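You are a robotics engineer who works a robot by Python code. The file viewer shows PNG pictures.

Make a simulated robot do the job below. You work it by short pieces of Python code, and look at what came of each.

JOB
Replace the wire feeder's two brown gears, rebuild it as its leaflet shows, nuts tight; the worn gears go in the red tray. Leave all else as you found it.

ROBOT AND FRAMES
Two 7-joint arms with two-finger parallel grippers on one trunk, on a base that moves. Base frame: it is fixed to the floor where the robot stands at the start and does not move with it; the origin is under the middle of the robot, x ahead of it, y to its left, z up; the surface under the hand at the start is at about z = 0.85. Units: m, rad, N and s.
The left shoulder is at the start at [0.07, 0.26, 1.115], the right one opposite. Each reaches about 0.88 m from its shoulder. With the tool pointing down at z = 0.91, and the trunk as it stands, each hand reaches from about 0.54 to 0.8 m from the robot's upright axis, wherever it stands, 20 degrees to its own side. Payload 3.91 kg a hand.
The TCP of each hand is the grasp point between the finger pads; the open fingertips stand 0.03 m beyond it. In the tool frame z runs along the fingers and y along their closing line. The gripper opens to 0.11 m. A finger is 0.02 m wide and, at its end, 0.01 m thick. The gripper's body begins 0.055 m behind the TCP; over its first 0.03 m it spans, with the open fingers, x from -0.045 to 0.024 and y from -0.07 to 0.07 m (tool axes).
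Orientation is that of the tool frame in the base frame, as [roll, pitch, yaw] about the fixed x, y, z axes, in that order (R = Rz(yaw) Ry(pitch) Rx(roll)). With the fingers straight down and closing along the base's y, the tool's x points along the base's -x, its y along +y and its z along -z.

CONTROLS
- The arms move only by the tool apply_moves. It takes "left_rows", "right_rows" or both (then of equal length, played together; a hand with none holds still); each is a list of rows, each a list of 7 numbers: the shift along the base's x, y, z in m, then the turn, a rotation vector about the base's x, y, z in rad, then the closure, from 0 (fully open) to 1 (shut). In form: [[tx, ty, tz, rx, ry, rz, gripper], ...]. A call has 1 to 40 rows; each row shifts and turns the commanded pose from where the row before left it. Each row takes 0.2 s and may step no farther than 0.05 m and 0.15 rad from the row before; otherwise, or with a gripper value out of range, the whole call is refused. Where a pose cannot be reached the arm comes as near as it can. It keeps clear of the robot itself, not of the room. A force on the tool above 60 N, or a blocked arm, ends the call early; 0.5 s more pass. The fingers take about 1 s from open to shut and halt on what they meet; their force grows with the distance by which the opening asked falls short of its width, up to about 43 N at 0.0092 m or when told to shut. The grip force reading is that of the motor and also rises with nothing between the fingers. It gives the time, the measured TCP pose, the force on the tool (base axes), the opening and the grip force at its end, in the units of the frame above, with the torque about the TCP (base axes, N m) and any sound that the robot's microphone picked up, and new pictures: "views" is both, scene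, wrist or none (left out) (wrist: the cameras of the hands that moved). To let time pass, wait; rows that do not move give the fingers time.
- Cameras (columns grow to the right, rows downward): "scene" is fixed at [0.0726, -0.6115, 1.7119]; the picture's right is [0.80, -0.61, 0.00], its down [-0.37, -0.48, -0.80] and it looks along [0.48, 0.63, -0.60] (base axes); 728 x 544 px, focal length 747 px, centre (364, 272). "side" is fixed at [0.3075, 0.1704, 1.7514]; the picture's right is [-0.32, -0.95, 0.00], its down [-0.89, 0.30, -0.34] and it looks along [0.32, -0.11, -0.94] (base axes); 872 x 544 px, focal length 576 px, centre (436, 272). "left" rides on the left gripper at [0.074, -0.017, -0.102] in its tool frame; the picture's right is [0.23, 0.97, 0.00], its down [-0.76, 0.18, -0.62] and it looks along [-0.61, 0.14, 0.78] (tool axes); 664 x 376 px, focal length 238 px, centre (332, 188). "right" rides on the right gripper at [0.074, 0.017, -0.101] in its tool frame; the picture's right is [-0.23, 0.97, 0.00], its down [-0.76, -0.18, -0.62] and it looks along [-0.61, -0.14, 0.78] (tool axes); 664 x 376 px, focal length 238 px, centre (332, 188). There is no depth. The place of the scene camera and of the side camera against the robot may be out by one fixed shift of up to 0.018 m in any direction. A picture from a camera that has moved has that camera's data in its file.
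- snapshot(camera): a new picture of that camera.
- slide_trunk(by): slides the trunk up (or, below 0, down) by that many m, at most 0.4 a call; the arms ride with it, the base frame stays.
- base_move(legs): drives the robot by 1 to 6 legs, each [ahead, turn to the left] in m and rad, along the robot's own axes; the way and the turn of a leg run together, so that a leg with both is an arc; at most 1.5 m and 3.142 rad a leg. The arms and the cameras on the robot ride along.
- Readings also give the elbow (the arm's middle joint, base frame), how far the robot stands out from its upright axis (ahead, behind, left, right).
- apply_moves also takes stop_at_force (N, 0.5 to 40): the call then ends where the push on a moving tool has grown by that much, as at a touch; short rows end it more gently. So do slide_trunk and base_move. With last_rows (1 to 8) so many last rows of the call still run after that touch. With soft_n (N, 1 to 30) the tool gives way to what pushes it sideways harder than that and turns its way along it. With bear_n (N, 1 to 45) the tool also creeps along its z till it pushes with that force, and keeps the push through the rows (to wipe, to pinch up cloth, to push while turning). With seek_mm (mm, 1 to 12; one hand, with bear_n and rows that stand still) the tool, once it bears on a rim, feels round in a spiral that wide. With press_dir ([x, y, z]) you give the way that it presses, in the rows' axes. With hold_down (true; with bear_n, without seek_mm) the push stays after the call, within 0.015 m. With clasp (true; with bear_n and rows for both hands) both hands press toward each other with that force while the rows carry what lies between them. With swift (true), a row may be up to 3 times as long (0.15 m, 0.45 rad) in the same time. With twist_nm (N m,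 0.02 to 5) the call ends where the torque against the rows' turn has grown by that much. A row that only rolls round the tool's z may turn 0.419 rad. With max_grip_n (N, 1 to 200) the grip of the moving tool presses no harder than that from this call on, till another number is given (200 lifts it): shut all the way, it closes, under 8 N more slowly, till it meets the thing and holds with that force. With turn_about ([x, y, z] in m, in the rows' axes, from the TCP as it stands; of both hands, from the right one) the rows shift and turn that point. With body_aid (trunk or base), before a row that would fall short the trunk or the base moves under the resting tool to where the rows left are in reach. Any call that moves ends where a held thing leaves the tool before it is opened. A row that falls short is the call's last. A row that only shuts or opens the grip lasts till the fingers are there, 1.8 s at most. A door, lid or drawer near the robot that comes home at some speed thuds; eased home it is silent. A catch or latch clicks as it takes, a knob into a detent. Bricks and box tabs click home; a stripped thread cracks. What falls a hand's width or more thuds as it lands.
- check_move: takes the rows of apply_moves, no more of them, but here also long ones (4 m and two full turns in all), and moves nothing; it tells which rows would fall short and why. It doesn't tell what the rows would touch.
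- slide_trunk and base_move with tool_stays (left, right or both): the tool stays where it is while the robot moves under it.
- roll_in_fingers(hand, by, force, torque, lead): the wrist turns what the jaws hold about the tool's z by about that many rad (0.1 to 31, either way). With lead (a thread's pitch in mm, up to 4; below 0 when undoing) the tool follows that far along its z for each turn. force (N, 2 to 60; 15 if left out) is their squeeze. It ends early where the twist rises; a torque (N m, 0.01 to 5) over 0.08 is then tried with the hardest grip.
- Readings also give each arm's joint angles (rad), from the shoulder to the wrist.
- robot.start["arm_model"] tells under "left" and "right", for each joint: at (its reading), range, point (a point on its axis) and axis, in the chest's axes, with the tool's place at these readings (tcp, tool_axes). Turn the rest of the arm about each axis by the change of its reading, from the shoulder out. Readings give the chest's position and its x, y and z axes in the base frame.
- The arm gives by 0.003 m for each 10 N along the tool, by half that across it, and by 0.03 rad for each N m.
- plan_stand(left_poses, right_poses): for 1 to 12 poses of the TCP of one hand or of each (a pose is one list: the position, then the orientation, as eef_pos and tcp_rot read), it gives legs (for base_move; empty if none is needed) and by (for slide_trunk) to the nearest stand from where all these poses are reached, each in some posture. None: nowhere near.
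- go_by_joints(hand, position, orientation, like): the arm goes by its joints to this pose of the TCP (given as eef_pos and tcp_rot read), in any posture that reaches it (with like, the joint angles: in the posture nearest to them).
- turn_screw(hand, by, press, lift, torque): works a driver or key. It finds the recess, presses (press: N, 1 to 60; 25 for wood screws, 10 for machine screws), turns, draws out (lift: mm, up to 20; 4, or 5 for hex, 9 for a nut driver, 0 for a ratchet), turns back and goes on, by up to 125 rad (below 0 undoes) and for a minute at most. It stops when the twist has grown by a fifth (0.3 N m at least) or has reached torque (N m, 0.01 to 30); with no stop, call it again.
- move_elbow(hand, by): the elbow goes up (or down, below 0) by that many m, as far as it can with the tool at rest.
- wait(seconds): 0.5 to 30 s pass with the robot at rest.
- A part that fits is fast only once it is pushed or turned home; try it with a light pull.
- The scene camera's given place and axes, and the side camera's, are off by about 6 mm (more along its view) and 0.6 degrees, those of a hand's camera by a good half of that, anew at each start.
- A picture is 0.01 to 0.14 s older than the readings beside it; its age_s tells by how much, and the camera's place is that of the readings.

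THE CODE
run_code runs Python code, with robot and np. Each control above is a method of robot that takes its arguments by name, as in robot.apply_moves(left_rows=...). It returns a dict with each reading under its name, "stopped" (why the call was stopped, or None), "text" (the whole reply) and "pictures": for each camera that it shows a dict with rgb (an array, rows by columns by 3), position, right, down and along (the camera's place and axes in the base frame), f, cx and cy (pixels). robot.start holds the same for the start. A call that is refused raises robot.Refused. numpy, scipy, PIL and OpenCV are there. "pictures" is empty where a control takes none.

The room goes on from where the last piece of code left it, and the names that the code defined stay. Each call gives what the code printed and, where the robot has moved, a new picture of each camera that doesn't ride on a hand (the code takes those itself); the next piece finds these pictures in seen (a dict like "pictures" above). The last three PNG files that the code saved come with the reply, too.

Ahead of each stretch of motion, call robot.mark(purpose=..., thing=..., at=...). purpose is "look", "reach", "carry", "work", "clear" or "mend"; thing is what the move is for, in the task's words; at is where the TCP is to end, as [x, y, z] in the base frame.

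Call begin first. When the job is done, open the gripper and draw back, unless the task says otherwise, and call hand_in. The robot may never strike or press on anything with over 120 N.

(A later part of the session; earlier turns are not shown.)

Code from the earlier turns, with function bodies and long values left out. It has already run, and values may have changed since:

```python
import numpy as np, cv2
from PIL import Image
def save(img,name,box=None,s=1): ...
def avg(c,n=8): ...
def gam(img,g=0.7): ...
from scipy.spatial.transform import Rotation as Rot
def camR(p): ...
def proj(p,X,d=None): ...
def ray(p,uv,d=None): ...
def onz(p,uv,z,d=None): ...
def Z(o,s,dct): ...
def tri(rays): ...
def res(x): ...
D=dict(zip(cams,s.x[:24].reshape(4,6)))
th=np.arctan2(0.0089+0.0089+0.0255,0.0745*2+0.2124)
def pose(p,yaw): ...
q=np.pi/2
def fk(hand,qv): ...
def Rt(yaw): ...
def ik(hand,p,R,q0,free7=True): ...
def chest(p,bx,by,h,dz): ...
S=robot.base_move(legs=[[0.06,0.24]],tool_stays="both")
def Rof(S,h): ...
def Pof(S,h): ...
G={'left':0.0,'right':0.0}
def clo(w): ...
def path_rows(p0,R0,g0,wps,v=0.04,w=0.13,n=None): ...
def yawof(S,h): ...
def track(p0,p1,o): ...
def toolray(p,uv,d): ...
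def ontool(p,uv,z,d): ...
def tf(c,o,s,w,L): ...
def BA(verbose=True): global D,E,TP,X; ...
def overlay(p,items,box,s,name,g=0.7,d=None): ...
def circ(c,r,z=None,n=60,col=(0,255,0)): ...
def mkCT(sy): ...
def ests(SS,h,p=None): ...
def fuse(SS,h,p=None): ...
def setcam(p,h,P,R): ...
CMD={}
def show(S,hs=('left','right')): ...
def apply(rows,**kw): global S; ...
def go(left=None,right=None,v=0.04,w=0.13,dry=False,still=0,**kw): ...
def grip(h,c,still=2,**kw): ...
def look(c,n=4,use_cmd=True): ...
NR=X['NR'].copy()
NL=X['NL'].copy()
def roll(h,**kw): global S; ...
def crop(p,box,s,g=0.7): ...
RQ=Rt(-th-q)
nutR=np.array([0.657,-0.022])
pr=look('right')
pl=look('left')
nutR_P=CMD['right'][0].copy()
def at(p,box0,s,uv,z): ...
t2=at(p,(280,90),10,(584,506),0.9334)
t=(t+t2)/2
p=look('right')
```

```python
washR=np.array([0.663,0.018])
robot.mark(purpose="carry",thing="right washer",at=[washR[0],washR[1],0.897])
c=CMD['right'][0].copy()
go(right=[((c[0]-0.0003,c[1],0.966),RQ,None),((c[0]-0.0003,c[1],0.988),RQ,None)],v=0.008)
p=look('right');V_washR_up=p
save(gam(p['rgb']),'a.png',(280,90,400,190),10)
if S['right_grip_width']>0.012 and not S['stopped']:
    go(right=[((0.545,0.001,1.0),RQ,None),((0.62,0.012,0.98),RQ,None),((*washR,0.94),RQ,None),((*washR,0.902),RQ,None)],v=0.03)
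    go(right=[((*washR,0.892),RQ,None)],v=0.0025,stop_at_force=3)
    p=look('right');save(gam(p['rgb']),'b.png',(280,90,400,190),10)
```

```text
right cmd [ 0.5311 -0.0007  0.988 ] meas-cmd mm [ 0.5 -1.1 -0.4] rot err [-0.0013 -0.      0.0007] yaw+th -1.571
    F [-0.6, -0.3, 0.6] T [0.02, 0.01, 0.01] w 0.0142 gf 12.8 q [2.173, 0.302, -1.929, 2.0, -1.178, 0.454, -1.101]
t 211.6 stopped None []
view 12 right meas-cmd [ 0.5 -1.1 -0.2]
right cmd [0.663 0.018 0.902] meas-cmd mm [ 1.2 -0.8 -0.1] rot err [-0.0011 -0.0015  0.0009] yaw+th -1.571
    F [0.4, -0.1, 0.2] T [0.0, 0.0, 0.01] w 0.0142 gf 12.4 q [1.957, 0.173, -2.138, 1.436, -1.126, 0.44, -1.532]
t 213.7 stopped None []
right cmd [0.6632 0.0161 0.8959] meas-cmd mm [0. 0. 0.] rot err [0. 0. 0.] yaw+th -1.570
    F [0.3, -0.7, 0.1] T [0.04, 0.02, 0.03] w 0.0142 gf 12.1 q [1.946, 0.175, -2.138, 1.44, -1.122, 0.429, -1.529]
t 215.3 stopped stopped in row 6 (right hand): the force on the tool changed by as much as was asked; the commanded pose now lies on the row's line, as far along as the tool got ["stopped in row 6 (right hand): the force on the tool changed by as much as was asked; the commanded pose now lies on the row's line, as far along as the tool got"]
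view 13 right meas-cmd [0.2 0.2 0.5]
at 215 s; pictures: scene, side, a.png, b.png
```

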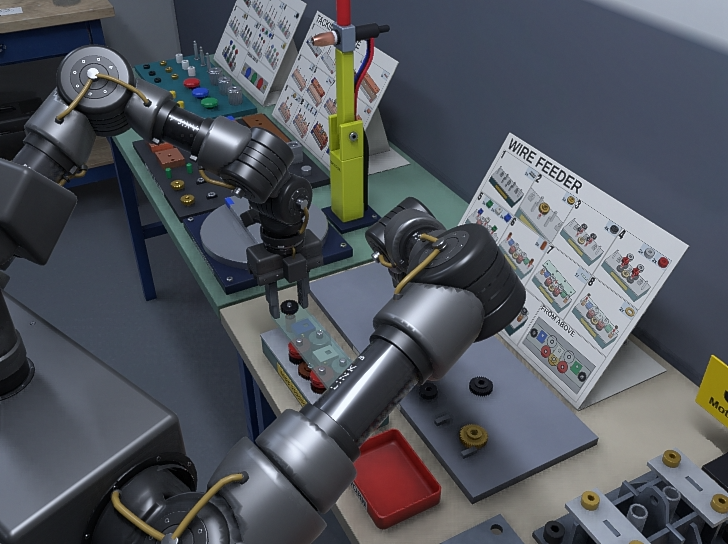

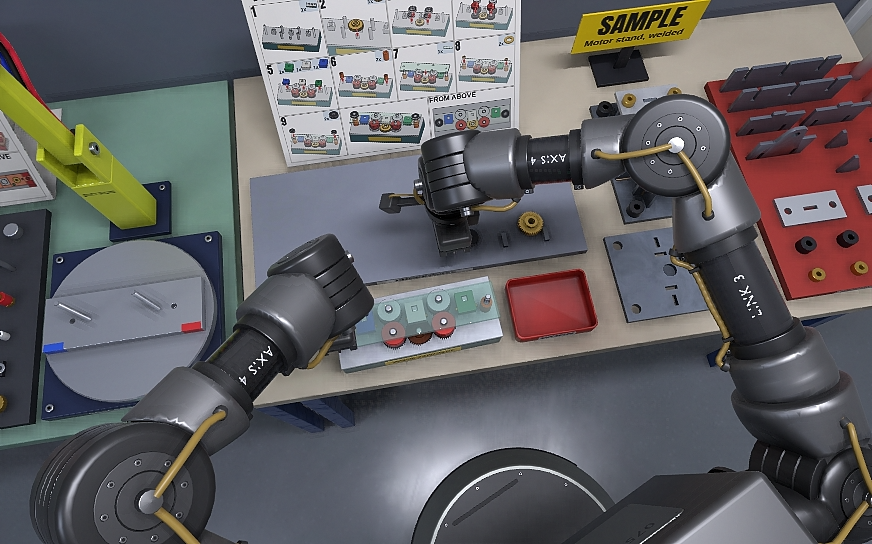

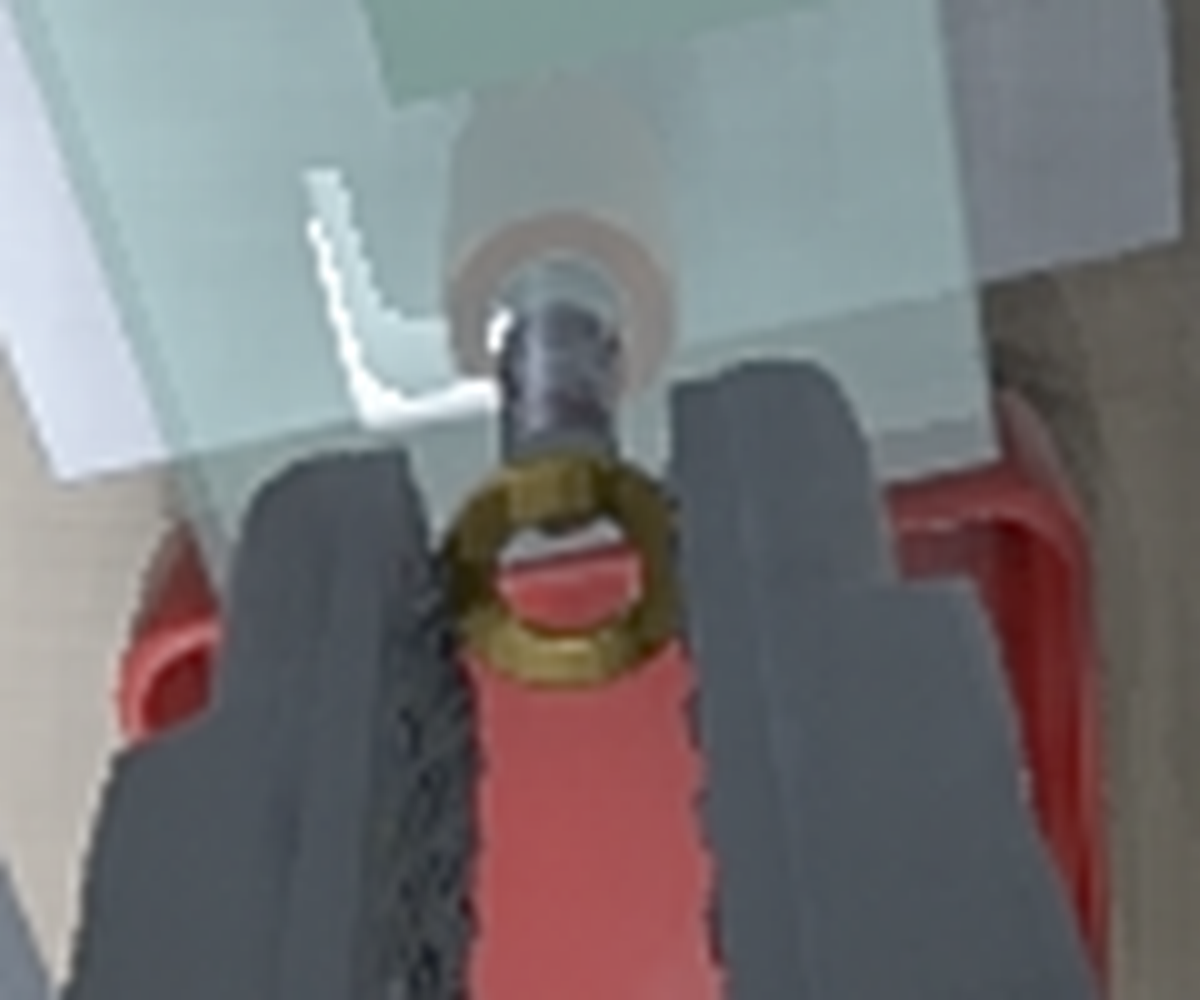

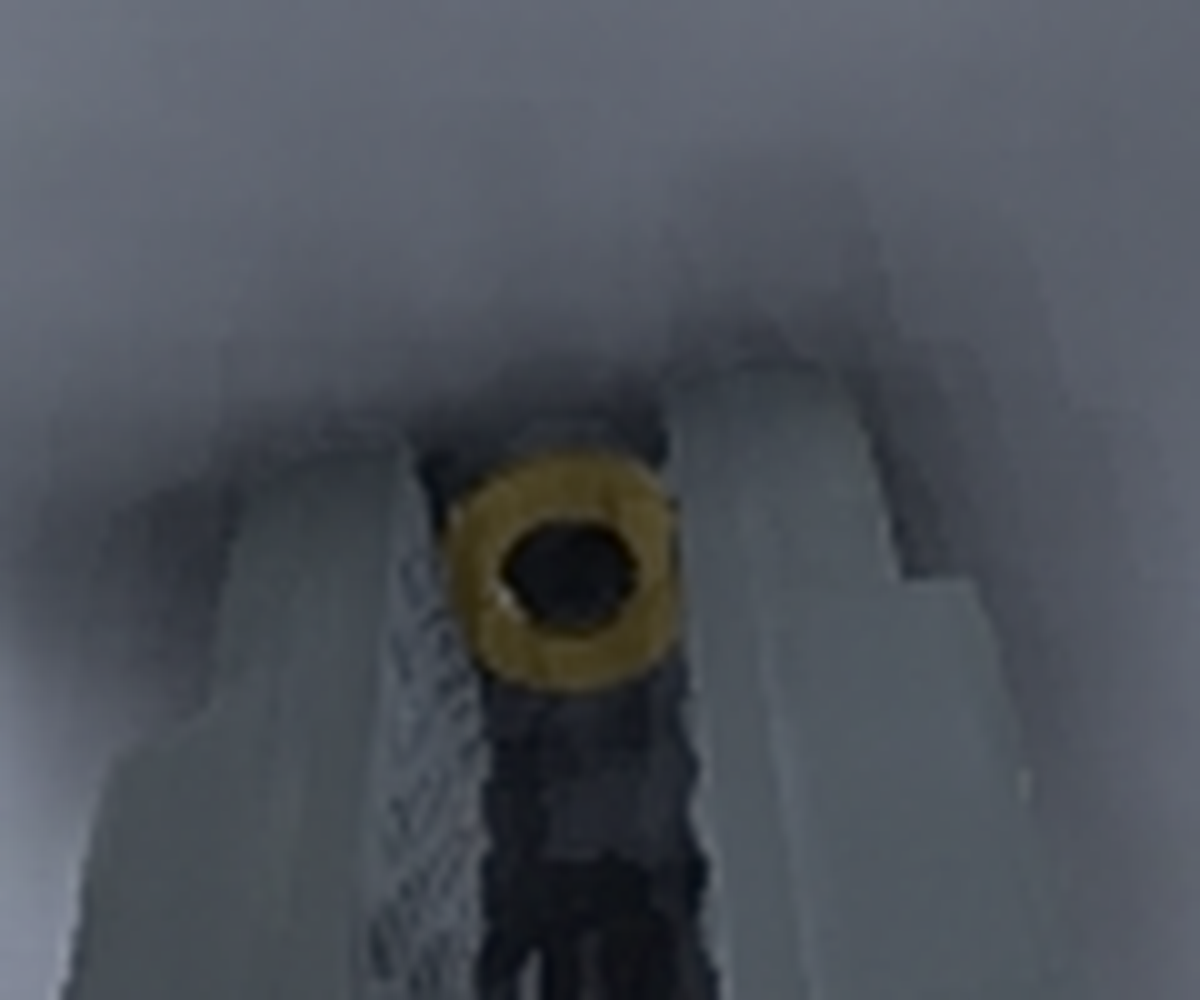

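```python
def apply(rows,**kw):
    global S
    S=robot.apply_moves(**{h+'_rows':r for h,r in rows.items()},**kw)
    for h,r in rows.items():
        G[h]=r[-1][6];P,R=CMD[h];path=[(P,R)]
        for a in r:
            for k in range(10):
                P=P+np.array(a[:3])/10;R=Rot.from_rotvec(np.array(a[3:6])/10).as_matrix()@R;path.append((P,R))
        if any(k in kw for k in('soft_n','bear_n')): CMD[h]=fuse(S,h)
        elif S['stopped']:
            Pm,Rm=fuse(S,h)
            i=int(np.argmin([np.linalg.norm(P_-Pm)+0.02*np.linalg.norm(Rot.from_matrix(R_@Rm.T).as_rotvec()) for P_,R_ in path]))
            CMD[h]=path[i]
            if np.linalg.norm(path[i][0]-Pm)>0.003: CMD[h]=(Pm,Rm)
        else: CMD[h]=(P,R)
    show(S,list(rows));return S
def show(S,hs=('left','right')):
    for h in hs:
        P,R=fuse(S,h)
        print(h,'cmd',CMD[h][0],'d mm',np.round((P-CMD[h][0])*1000,1),'rot',np.round(Rot.from_matrix(R@CMD[h][1].T).as_rotvec(),3),'yaw %.3f'%(np.arctan2(-CMD[h][1][1,0],-CMD[h][1][0,0])+th),'F',S.get(h+'_mean force',S[h+'_wrist_force']),'T',S[h+'_ft_torque'],'w',S[h+'_grip_width'],'gf',S[h+'_grasp_force'],'q',np.round(S[h+'_joint angles'],2))
    known=('time','left_','right_','trunk travel','robot x','stands out','chest ','left joints','right joints')
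    print('  t',S['time'],[l[:150] for l in S['text'].split('\n') if not l.startswith(known)])
washR_P=np.array([0.6635,0.017,0.896]);CMD['right']=(washR_P.copy(),RQ)
robot.mark(purpose="clear",thing="right washer",at=[0.655,0.01,0.975])
grip('right',clo(0.026),still=0)
go(right=[((*washR_P[:2],0.92),RQ,None),((0.655,0.01,0.975),RQ,clo(0.044))],v=0.03)
t=at(pl,(250,80),8,(672,674),0.9512);print(t)
robot.mark(purpose="work",thing="left nut",at=[t[0],t[1],0.9725])
go(left=[((t[0],t[1],0.9675),RQ,None)])
grip('left',clo(0.02),max_grip_n=200)
print(robot.check_move(left_rows=[[0,0,0,0,0,1.57,1]]+[[0,0,0,0,0,-0.5,1]]*11)['text'])
```

```text
right cmd [0.6635 0.017  0.896 ] d mm [-0.3 -0.9 -0. ] rot [-0.001 -0.001  0.001] yaw -1.571 F [-0.06, -0.04, 0.86] T [0.01, 0.01, 0.03] w 0.0262 gf 0.1 q [ 1.95  0.18 -2.14  1.44 -1.12  0.43 -1.53]
  t 215.9 []
right cmd [0.655 0.01  0.975] d mm [-0.2  1.1  0.3] rot [-0.001 -0.     0.002] yaw -1.571 F [0.4, 1.0, -1.2] T [-0.01, -0.01, -0.03] w 0.0444 gf 0.1 q [ 2.09  0.19 -2.1   1.46 -1.21  0.55 -1.55]
  t 217.4 []
[0.5568 0.2132 0.9512]
left cmd [0.5568 0.2132 0.9675] d mm [-0.9  0.6  0.1] rot [ 0.002 -0.002  0.   ] yaw -1.571 F [-0.1, -0.8, -0.3] T [-0.04, 0.01, 0.03] w 0.0406 gf 0.1 q [ 2.17  0.11 -2.15  1.66 -1.02  0.55  1.18]
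  t 217.9 []
left cmd [0.5568 0.2132 0.9675] d mm [-0.1  0.4  1.5] rot [ 0.002 -0.001  0.001] yaw -1.571 F [0.28, -0.45, 1.13] T [-0.01, 0.02, 0.02] w 0.0287 gf 39.0 q [ 2.17  0.11 -2.15  1.66 -1.02  0.55  1.18]
  t 219.1 []
every row is in reach
at 219 s; pictures: scene, side
```

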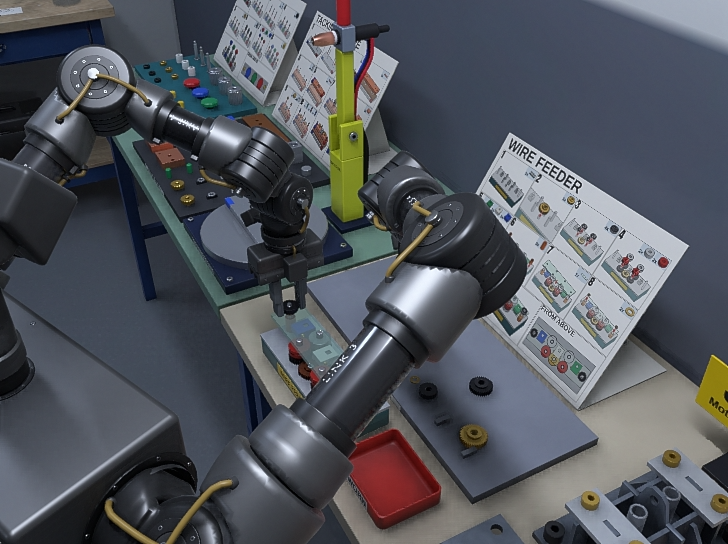

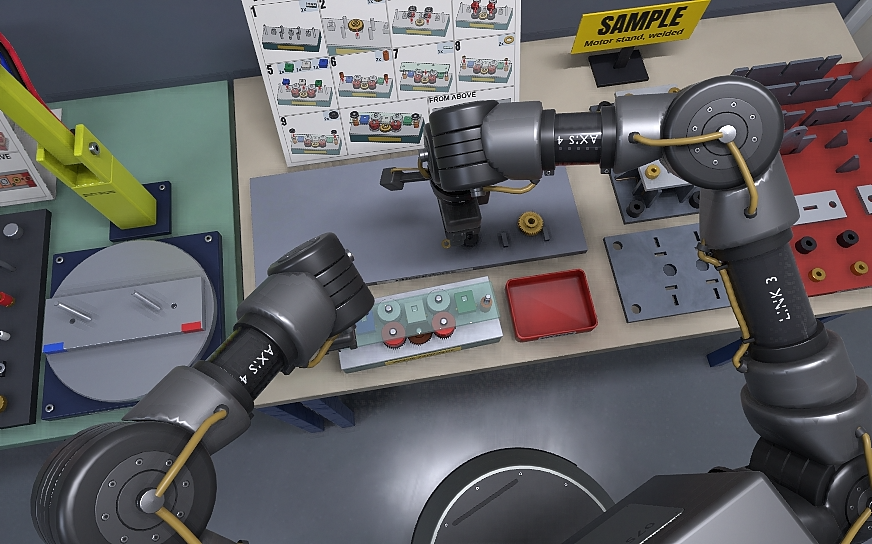

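```python
def spin(total,g,step=0.41):
    n=int(np.ceil(abs(total)/step+1));wt=np.ones(n);wt[0]=0.55;wt[-1]=0.45
    return [[0,0,0,0,0,float(a),g] for a in wt/wt.sum()*total]
gO=clo(0.039);gC=clo(0.0245)
apply({'left':[[0,0,0,0,0,0.05,G['left']],[0,0,0,0,0,0.1,G['left']]]})
apply({'left':spin(1.45,G['left'])+[[0,0,0,0,0,0,G['left']]]*2})
p=look('left');save(gam(p['rgb']),'a.png',(280,100,400,200),8)
```

```text
left cmd [0.5568 0.2132 0.9675] d mm [-0.3  0.5  1.3] rot [ 0.002  0.    -0.001] yaw -1.421 F [1.3, -3.2, 0.9] T [-0.01, 0.04, -0.07] w 0.0287 gf 38.3 q [ 2.16  0.12 -2.13  1.66 -1.05  0.54  1.31]
  t 219.9 []
left cmd [0.5568 0.2132 0.9675] d mm [0.4 0.3 1.9] rot [ 0.001 -0.001  0.002] yaw 0.029 F [3.24, -0.43, 0.93] T [-0.01, 0.0, -0.02] w 0.0287 gf 38.3 q [ 2.05  0.16 -1.93  1.61 -1.27  0.46  2.69]
  t 221.3 []
view 14 left meas-cmd [ 0.5 -0.3  1.4]
at 221 s; pictures: scene, side, a.png
```

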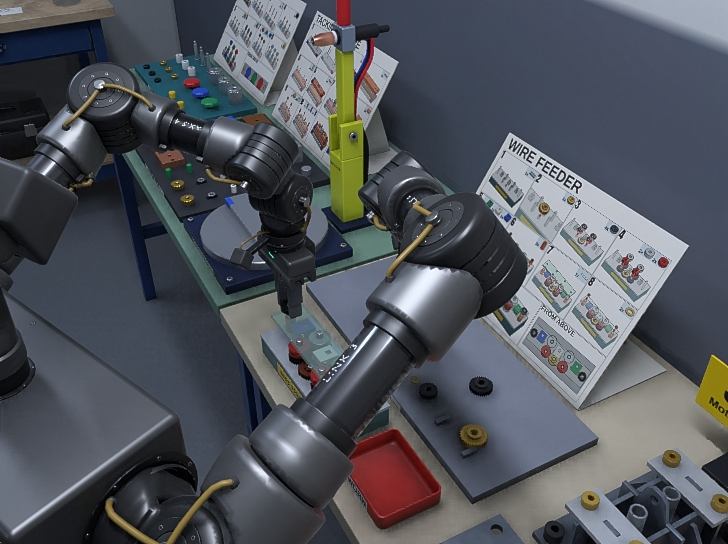

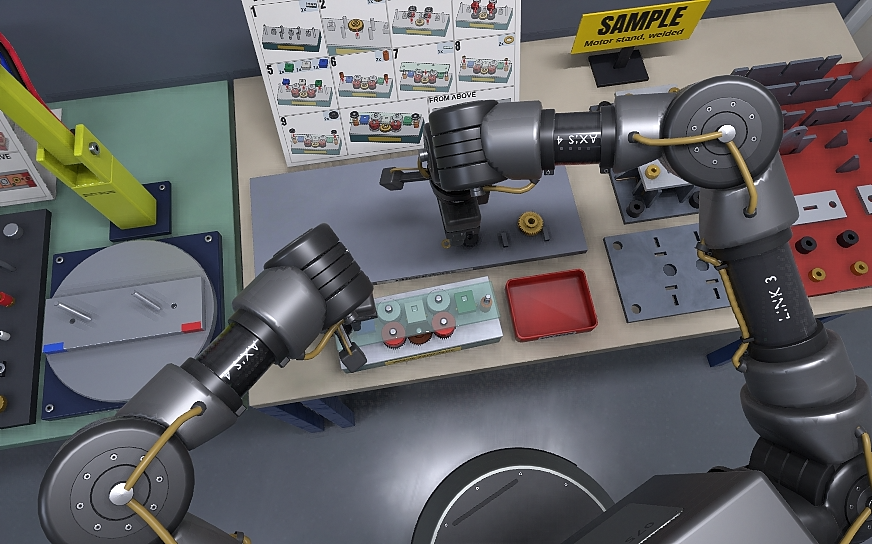

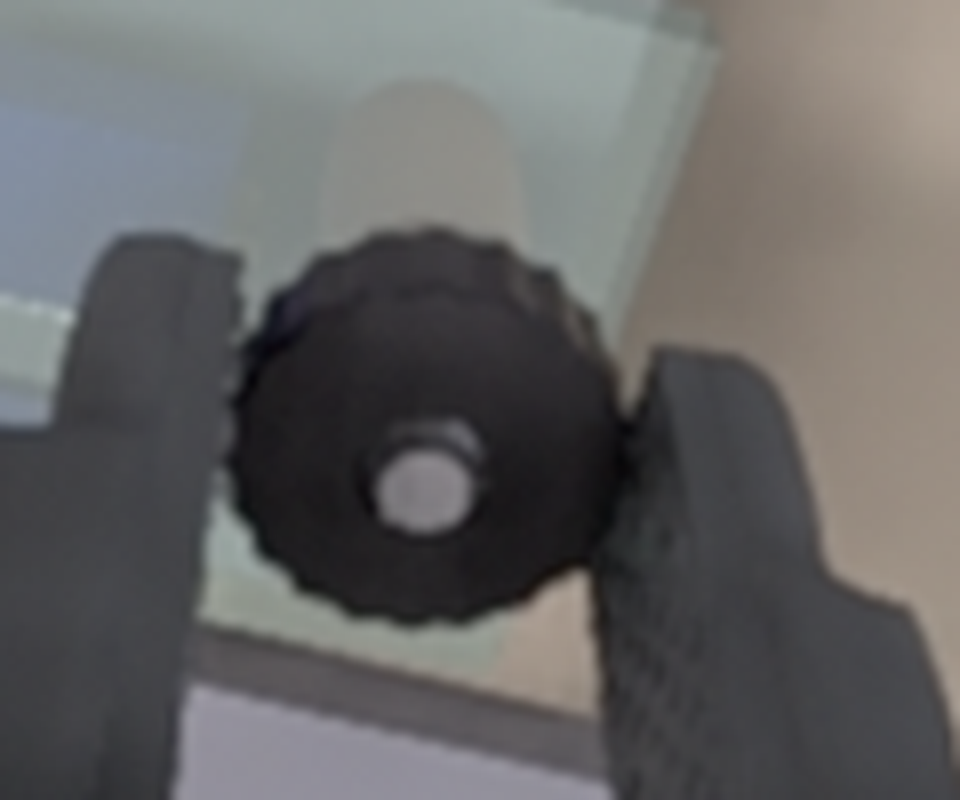

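```python
def stroke(h,ang,dz,gO,gC,**kw):
    rows=[[0,0,0,0,0,0,gO]]+spin(-ang,gO)+[[0,0,dz,0,0,0,gO],[0,0,0,0,0,0,gC]]+spin(ang,gC)
    return apply({h:rows},**kw)
for i in range(4):
    stroke('left',5.5,0.0007 if i==0 else 0.0011,gO,gC)
    if S['stopped'] or np.linalg.norm(S['left_wrist_force'])>12: break
p=look('left');save(gam(p['rgb']),'a.png',(280,100,400,200),8)
```

```text
left cmd [0.5568 0.2132 0.9682] d mm [-0.7 -0.1  1.5] rot [ 0.001 -0.002  0.002] yaw 0.029 F [3.3, 0.2, 1.3] T [0.12, -0.08, -0.02] w 0.0287 gf 15.3 q [ 2.06  0.16 -1.94  1.62 -1.26  0.46  2.69]
  t 229.6 []
left cmd [0.5568 0.2132 0.9693] d mm [-0.5  0.1  1.5] rot [ 0.    -0.004  0.007] yaw 0.029 F [3.1, -0.3, 2.8] T [-0.01, -0.03, -0.02] w 0.029 gf 20.1 q [ 2.06  0.16 -1.96  1.62 -1.24  0.47  2.7 ]
  t 237.6 []
left cmd [0.5568 0.2132 0.9704] d mm [-0.8 -0.1  1.9] rot [0.003 0.    0.   ] yaw 0.029 F [0.5, -0.6, 3.4] T [0.02, 0.0, -0.05] w 0.0282 gf 18.4 q [ 2.07  0.15 -1.97  1.62 -1.24  0.48  2.7 ]
  t 246.1 []
left cmd [0.5568 0.2132 0.9715] d mm [-0.2 -0.5  1.4] rot [ 0.003 -0.001  0.002] yaw 0.029 F [-0.6, -0.2, 3.8] T [-0.01, -0.01, -0.02] w 0.0293 gf 19.5 q [ 2.08  0.15 -1.97  1.62 -1.23  0.48  2.7 ]
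  t 253.9 []
view 15 left meas-cmd [-0.  -0.4  1.4]
at 254 s; pictures: scene, side, a.png
```

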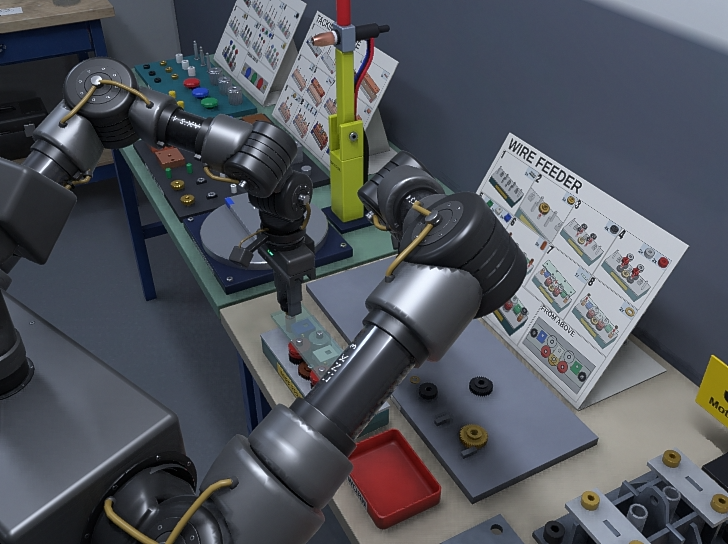

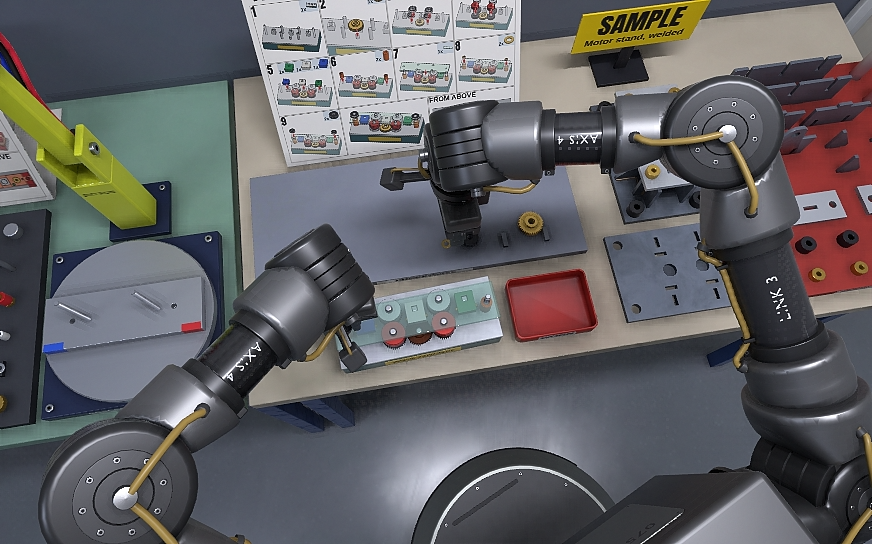

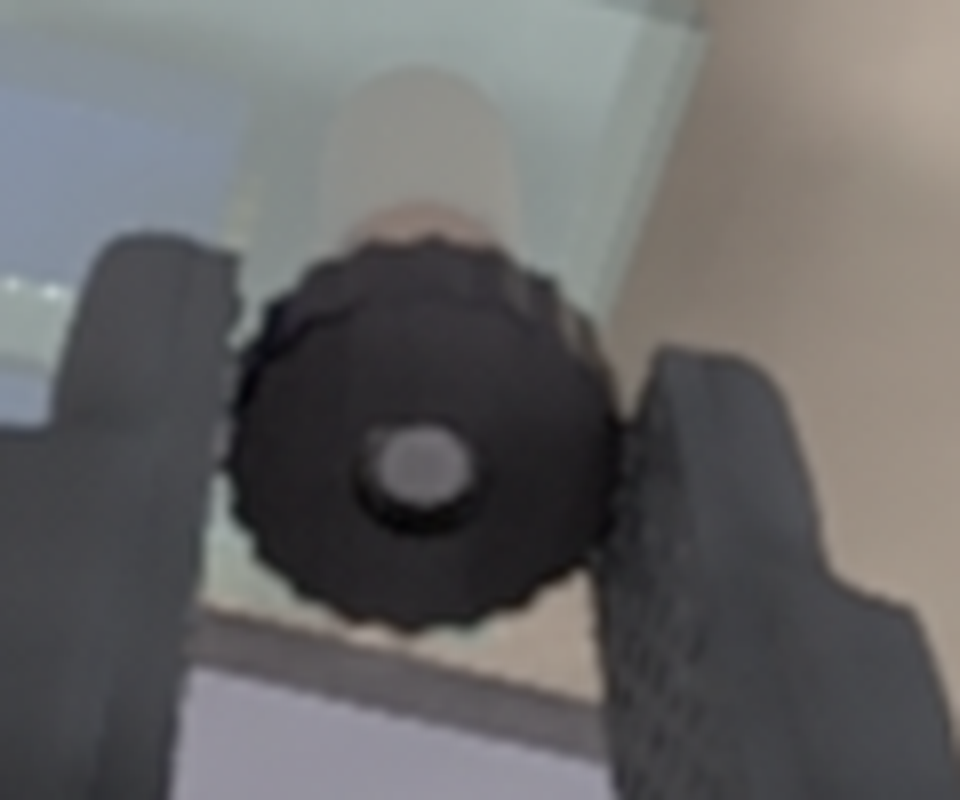

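```python
c=CMD['left'][0].copy();Rl=CMD['left'][1]
go(left=[((c[0],c[1],c[2]+0.004),Rt(-th+0.15),None)],still=2,stop_at_force=10)
nutL=np.array([0.69,0.255])
if not S['stopped'] and S['left_mean force'][2]>-2:
    robot.mark(purpose="carry",thing="left nut",at=[nutL[0],nutL[1],0.902])
    go(left=[((c[0],c[1],1.0),None,None),((0.585,0.222,1.008),Rt(-th-0.2),None),((0.66,0.247,0.985),Rt(-th-1.0),None),((*nutL,0.945),RQ,None),((*nutL,0.908),RQ,None)],v=0.03)
    go(left=[((*nutL,0.894),RQ,None)],v=0.003,stop_at_force=3)
    p=look('left');save(gam(p['rgb']),'a.png',s=2)
```

```text
left cmd [0.5568 0.2132 0.9755] d mm [ 0.   0.1 -2.1] rot [0.001 0.005 0.003] yaw 0.150 F [0.46, -2.15, -5.76] T [-0.04, 0.06, -0.01] w 0.0293 gf 19.9 q [ 2.08  0.15 -1.97  1.62 -1.23  0.49  2.82]
  t 254.7 []
at 255 s; pictures: scene, side
```

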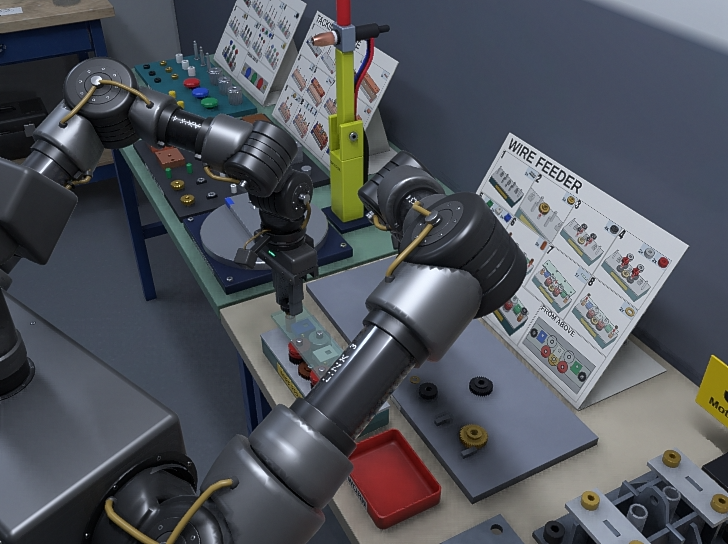

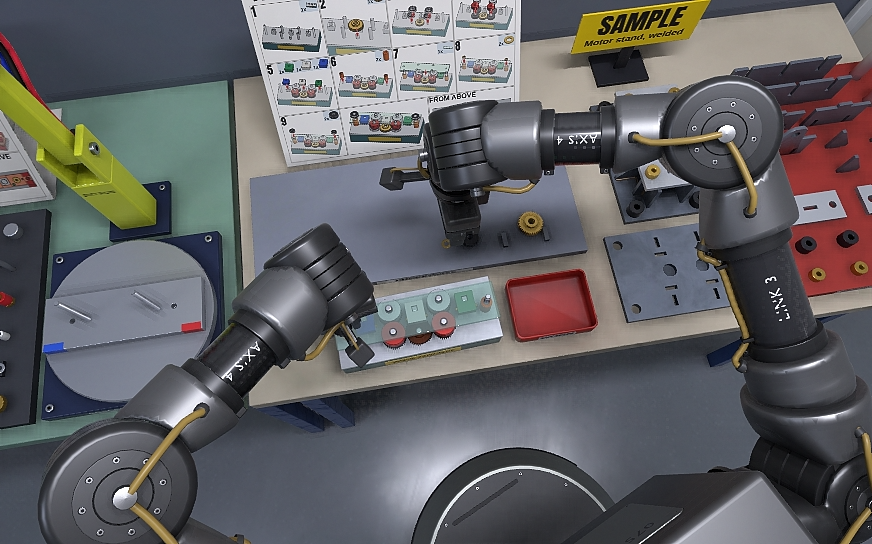

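```python
rows=[[0,0,-0.0025,0,0,0,gC],[0,0,0,0,0,0,gO]]+spin(-5.4,gO)+[[0,0,0,0,0,0,gC],[0,0,0.002,0,0,0,gC]]+spin(5.4-0.15-q,gC)+[[0,0,0,0,0,0,gC]]*2
apply({'left':rows})
c=CMD['left'][0].copy()
go(left=[((c[0],c[1],c[2]+0.003),RQ,None)],still=2,stop_at_force=8)
if not S['stopped'] and S['left_mean force'][2]>-2:
    robot.mark(purpose="carry",thing="left nut",at=[nutL[0],nutL[1],0.902])
    go(left=[((c[0],c[1],1.0),None,None),((0.585,0.222,1.008),None,None),((0.66,0.247,0.985),None,None),((*nutL,0.945),RQ,None),((*nutL,0.908),RQ,None)],v=0.03)
    go(left=[((*nutL,0.894),RQ,None)],v=0.003,stop_at_force=3)
    p=look('left');save(gam(p['rgb']),'a.png',s=2)
```

```text
left cmd [0.5568 0.2132 0.975 ] d mm [-0.8 -0.6  0. ] rot [ 0.001 -0.003  0.003] yaw -1.571 F [-0.15, -0.12, -0.81] T [0.0, 0.01, 0.04] w 0.0287 gf 18.6 q [ 2.09  0.15 -1.98  1.63 -1.22  0.49  1.11]
  t 262.0 []
left cmd [0.5568 0.2132 0.978 ] d mm [-0.8 -0.4  0.6] rot [ 0.002 -0.003  0.   ] yaw -1.571 F [0.09, -0.41, -0.36] T [-0.02, 0.03, 0.0] w 0.0287 gf 19.2 q [ 2.09  0.15 -1.98  1.62 -1.22  0.5   1.1 ]
  t 262.8 []
left cmd [0.69  0.255 0.908] d mm [-1.2 -0.9 -0. ] rot [ 0.002 -0.003 -0.   ] yaw -1.571 F [0.8, -0.6, 0.7] T [0.04, 0.02, -0.02] w 0.0287 gf 18.8 q [ 1.86 -0.13 -2.34  0.79 -1.15  0.76  0.62]
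  t 265.1 []
left cmd [0.69   0.255  0.9014] d mm [-0.9 -1.  -0. ] rot [ 0.003 -0.002  0.   ] yaw -1.571 F [-0.4, 0.2, 0.8] T [0.04, -0.03, 0.0] w 0.0287 gf 19.4 q [ 1.85 -0.14 -2.35  0.78 -1.15  0.76  0.62]
  t 266.6 ["stopped in row 5 (left hand): the force on the tool changed by as much as was asked; the commanded pose now lies on the row's line, as far along as th"]
view 16 left meas-cmd [-0.5 -1.1 -0.2]
at 267 s; pictures: scene, side, a.png
```

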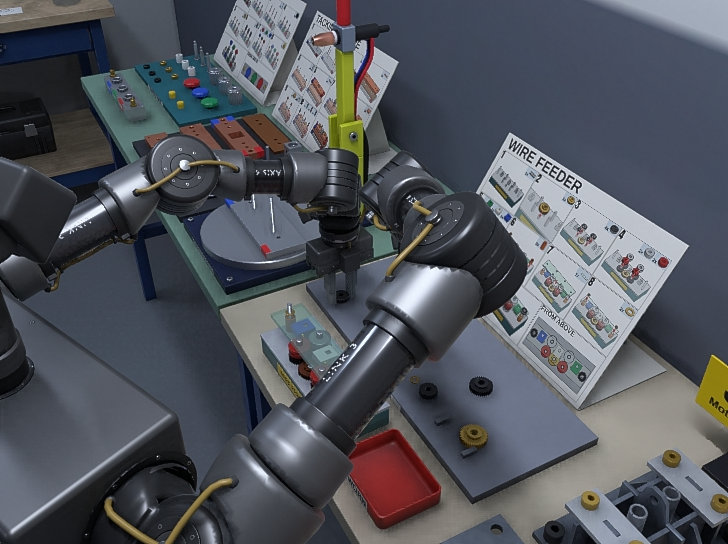

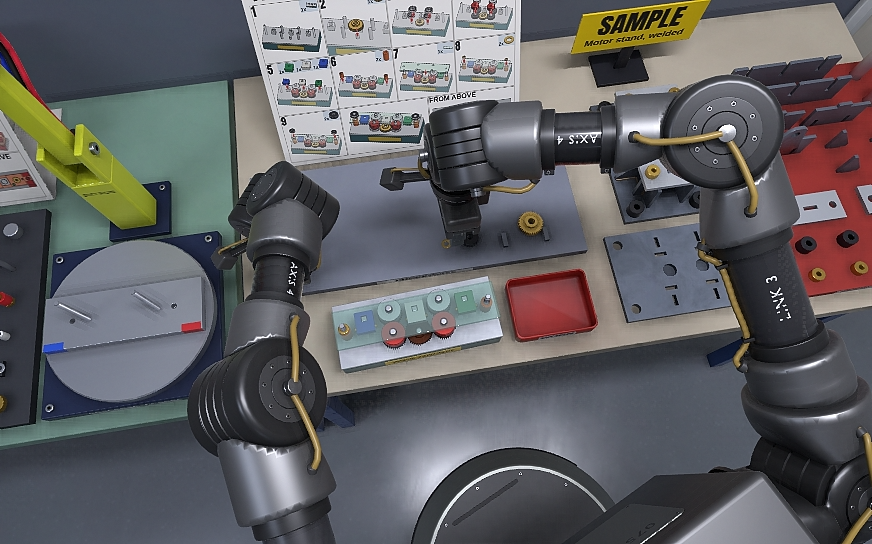

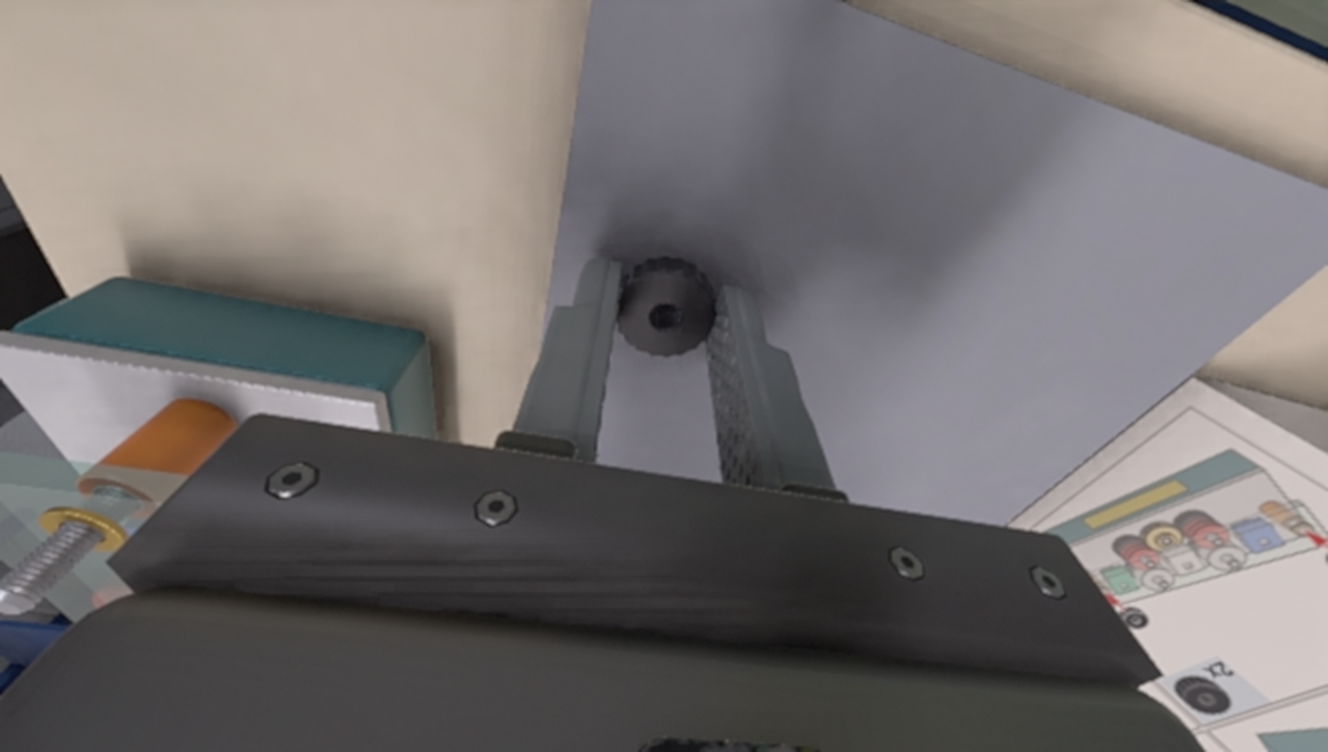

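```python
nutL_P=CMD['left'][0].copy()
robot.mark(purpose="clear",thing="left nut",at=[nutL_P[0],nutL_P[1],0.94])
grip('left',clo(0.04),still=0)
robot.mark(purpose="reach",thing="left washer",at=[0.5568,0.2132,0.962])
go(left=[((*nutL_P[:2],0.935),RQ,None),((0.665,0.247,0.98),RQ,clo(0.036)),((0.6,0.226,1.003),RQ,clo(0.03)),((0.5568,0.2132,0.998),RQ,None),((0.5568,0.2132,0.968),RQ,None)],v=0.03,still=1)
p=look('left')
c=(0.5568,0.2132,0.9512)
overlay(p,[circ(c,0.003),circ(c,0.008,0.9338)],(275,105,395,205),10,'b.png')
```

```text
left cmd [0.69   0.255  0.9014] d mm [-0.5 -0.8 -0.1] rot [ 0.003 -0.003 -0.001] yaw -1.571 F [0.24, 0.03, 0.1] T [0.03, 0.01, -0.01] w 0.0407 gf 0.1 q [ 1.85 -0.14 -2.35  0.78 -1.14  0.76  0.61]
  t 267.1 []
left cmd [0.5568 0.2132 0.968 ] d mm [-0.5 -0.6 -0.2] rot [ 0.005 -0.003  0.   ] yaw -1.571 F [0.5, -0.6, 0.0] T [0.0, -0.03, 0.01] w 0.0296 gf 0.1 q [ 2.07  0.15 -1.98  1.63 -1.21  0.47  1.11]
  t 269.3 []
view 17 left meas-cmd [-0.4 -0.7 -0.5]
at 269 s; pictures: scene, side, b.png
```

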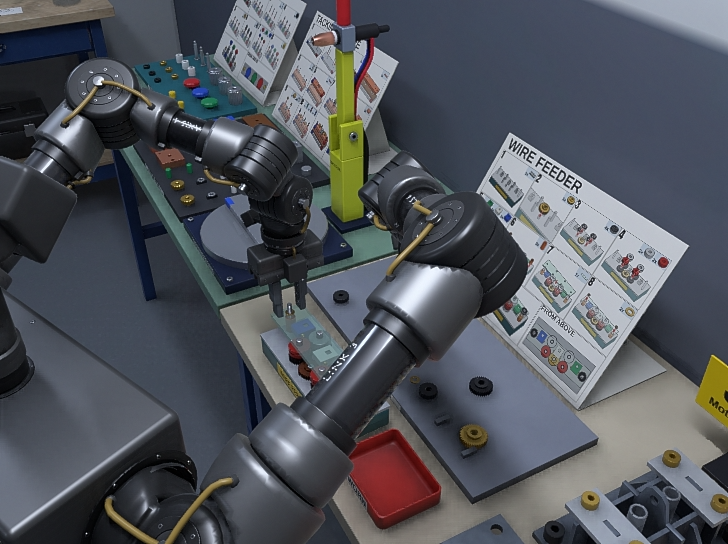

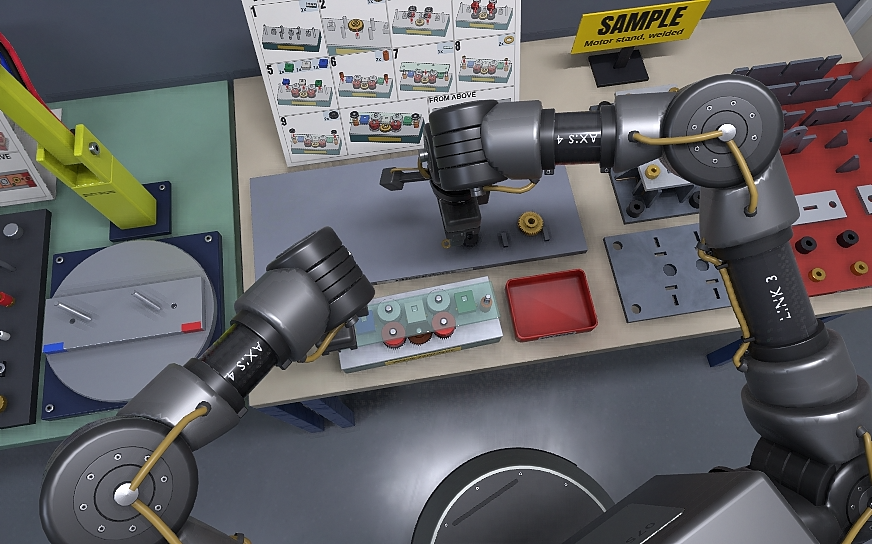

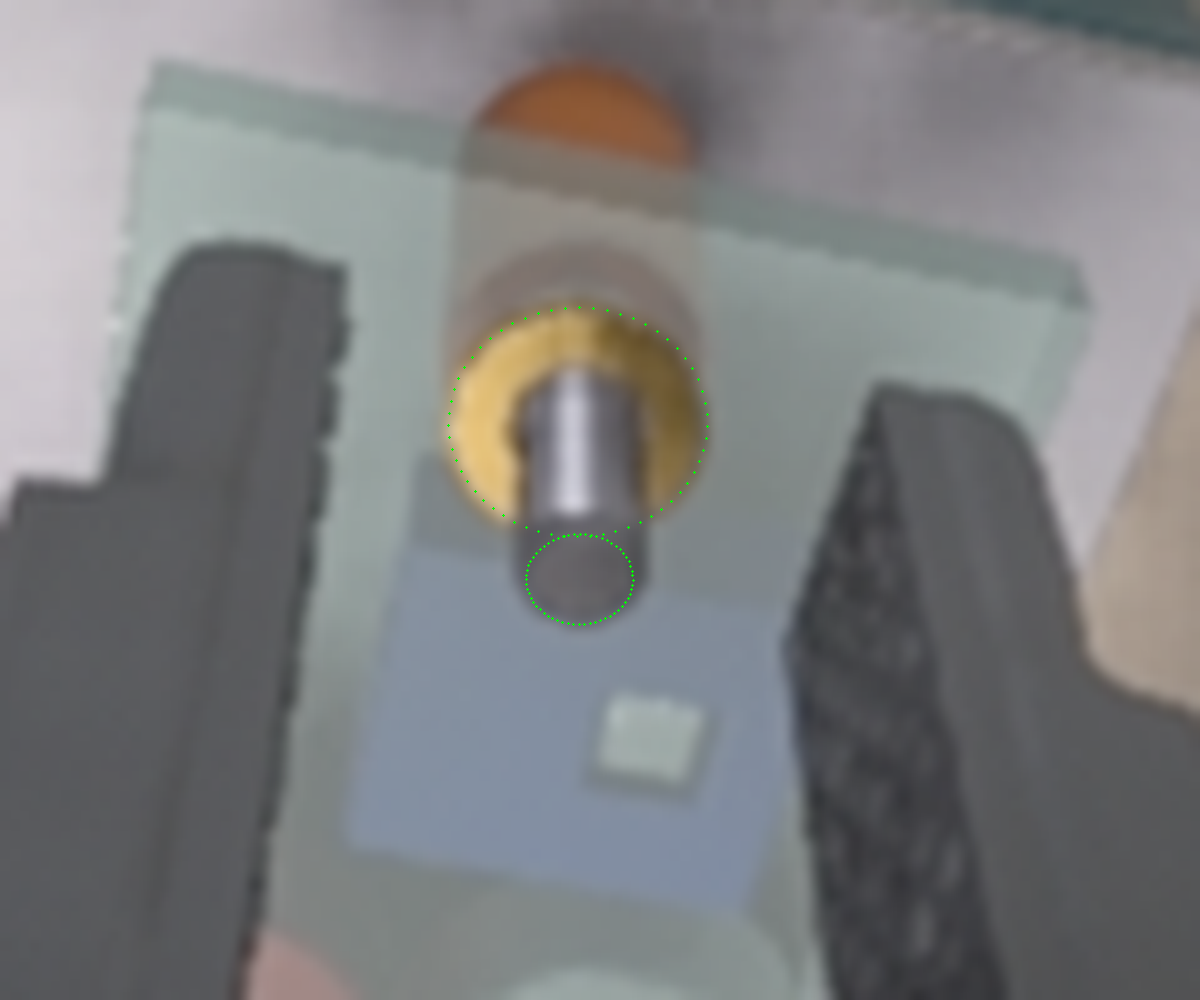

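```python
go(left=[((0.5568,0.2132,0.965),RQ,clo(0.026)),((0.5568,0.2132,0.957),RQ,None)],v=0.0025,stop_at_force=3)
grip('left',1.0,max_grip_n=15)
p0=look('left')
washL=np.array([0.681,0.214])
if 0.012<S['left_grip_width']<0.017:
    robot.mark(purpose="carry",thing="left washer",at=[washL[0],washL[1],0.896])
    go(left=[((0.5568,0.2132,0.988),RQ,None)],v=0.008)
    p=look('left');V_washL_up=p
    Image.fromarray(np.hstack([crop(p0,(295,105,375,195),8),crop(p,(295,105,375,195),8)])).save('a.png')
    if S['left_grip_width']>0.012 and not S['stopped']:
        go(left=[((0.572,0.2135,1.0),RQ,None),((0.645,0.214,0.98),RQ,None),((*washL,0.94),RQ,None),((*washL,0.901),RQ,None)],v=0.03)
        go(left=[((*washL,0.892),RQ,None)],v=0.0025,stop_at_force=3)
        p=look('left');save(gam(p['rgb']),'b.png',(275,105,395,205),8)
```

```text
left cmd [0.5568 0.2132 0.9622] d mm [ 0.  -0.6  0.1] rot [ 0.004 -0.002  0.001] yaw -1.571 F [-0.2, 0.2, 1.3] T [0.02, 0.07, 0.03] w 0.0261 gf 0.0 q [ 2.06  0.15 -1.99  1.63 -1.21  0.46  1.11]
  t 271.0 ["stopped in row 6 (left hand): the force on the tool changed by as much as was asked; the commanded pose now lies on the row's line, as far along as th"]
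left cmd [0.5568 0.2132 0.9622] d mm [ 0.3 -0.6  0.2] rot [ 0.002 -0.     0.   ] yaw -1.571 F [-0.31, 0.15, 0.42] T [-0.03, 0.01, -0.03] w 0.0145 gf 11.8 q [ 2.06  0.15 -1.99  1.63 -1.21  0.46  1.11]
  t 272.5 []
view 18 left meas-cmd [ 0.3 -0.9 -0.1]
left cmd [0.5568 0.2132 0.988 ] d mm [ 0.7 -0.2 -0.3] rot [ 0.003 -0.001  0.001] yaw -1.571 F [1.0, 0.1, 0.0] T [0.0, 0.0, 0.03] w 0.0145 gf 11.8 q [ 2.1   0.15 -1.97  1.61 -1.24  0.51  1.09]
  t 273.9 []
view 19 left meas-cmd [ 0.3 -0.6 -0.5]
left cmd [0.681 0.214 0.901] d mm [-0.5 -0.2 -1.4] rot [ 0.004  0.    -0.   ] yaw -1.571 F [-0.1, -0.1, -0.7] T [0.02, -0.01, 0.05] w 0.0145 gf 11.8 q [ 1.86 -0.17 -2.29  0.83 -1.16  0.71  0.7 ]
  t 275.9 []
left cmd [0.681  0.214  0.8952] d mm [-0.7 -1.1  0.1] rot [ 0.003  0.    -0.   ] yaw -1.571 F [-0.9, 0.6, 0.7] T [0.0, 0.01, 0.05] w 0.0145 gf 12.7 q [ 1.85 -0.17 -2.28  0.84 -1.16  0.7   0.7 ]
  t 277.3 ["stopped in row 5 (left hand): the force on the tool changed by as much as was asked; the commanded pose now lies on the row's line, as far along as th"]
view 20 left meas-cmd [-0.5 -1.3 -0. ]
at 277 s; pictures: scene, side, a.png, b.png
```

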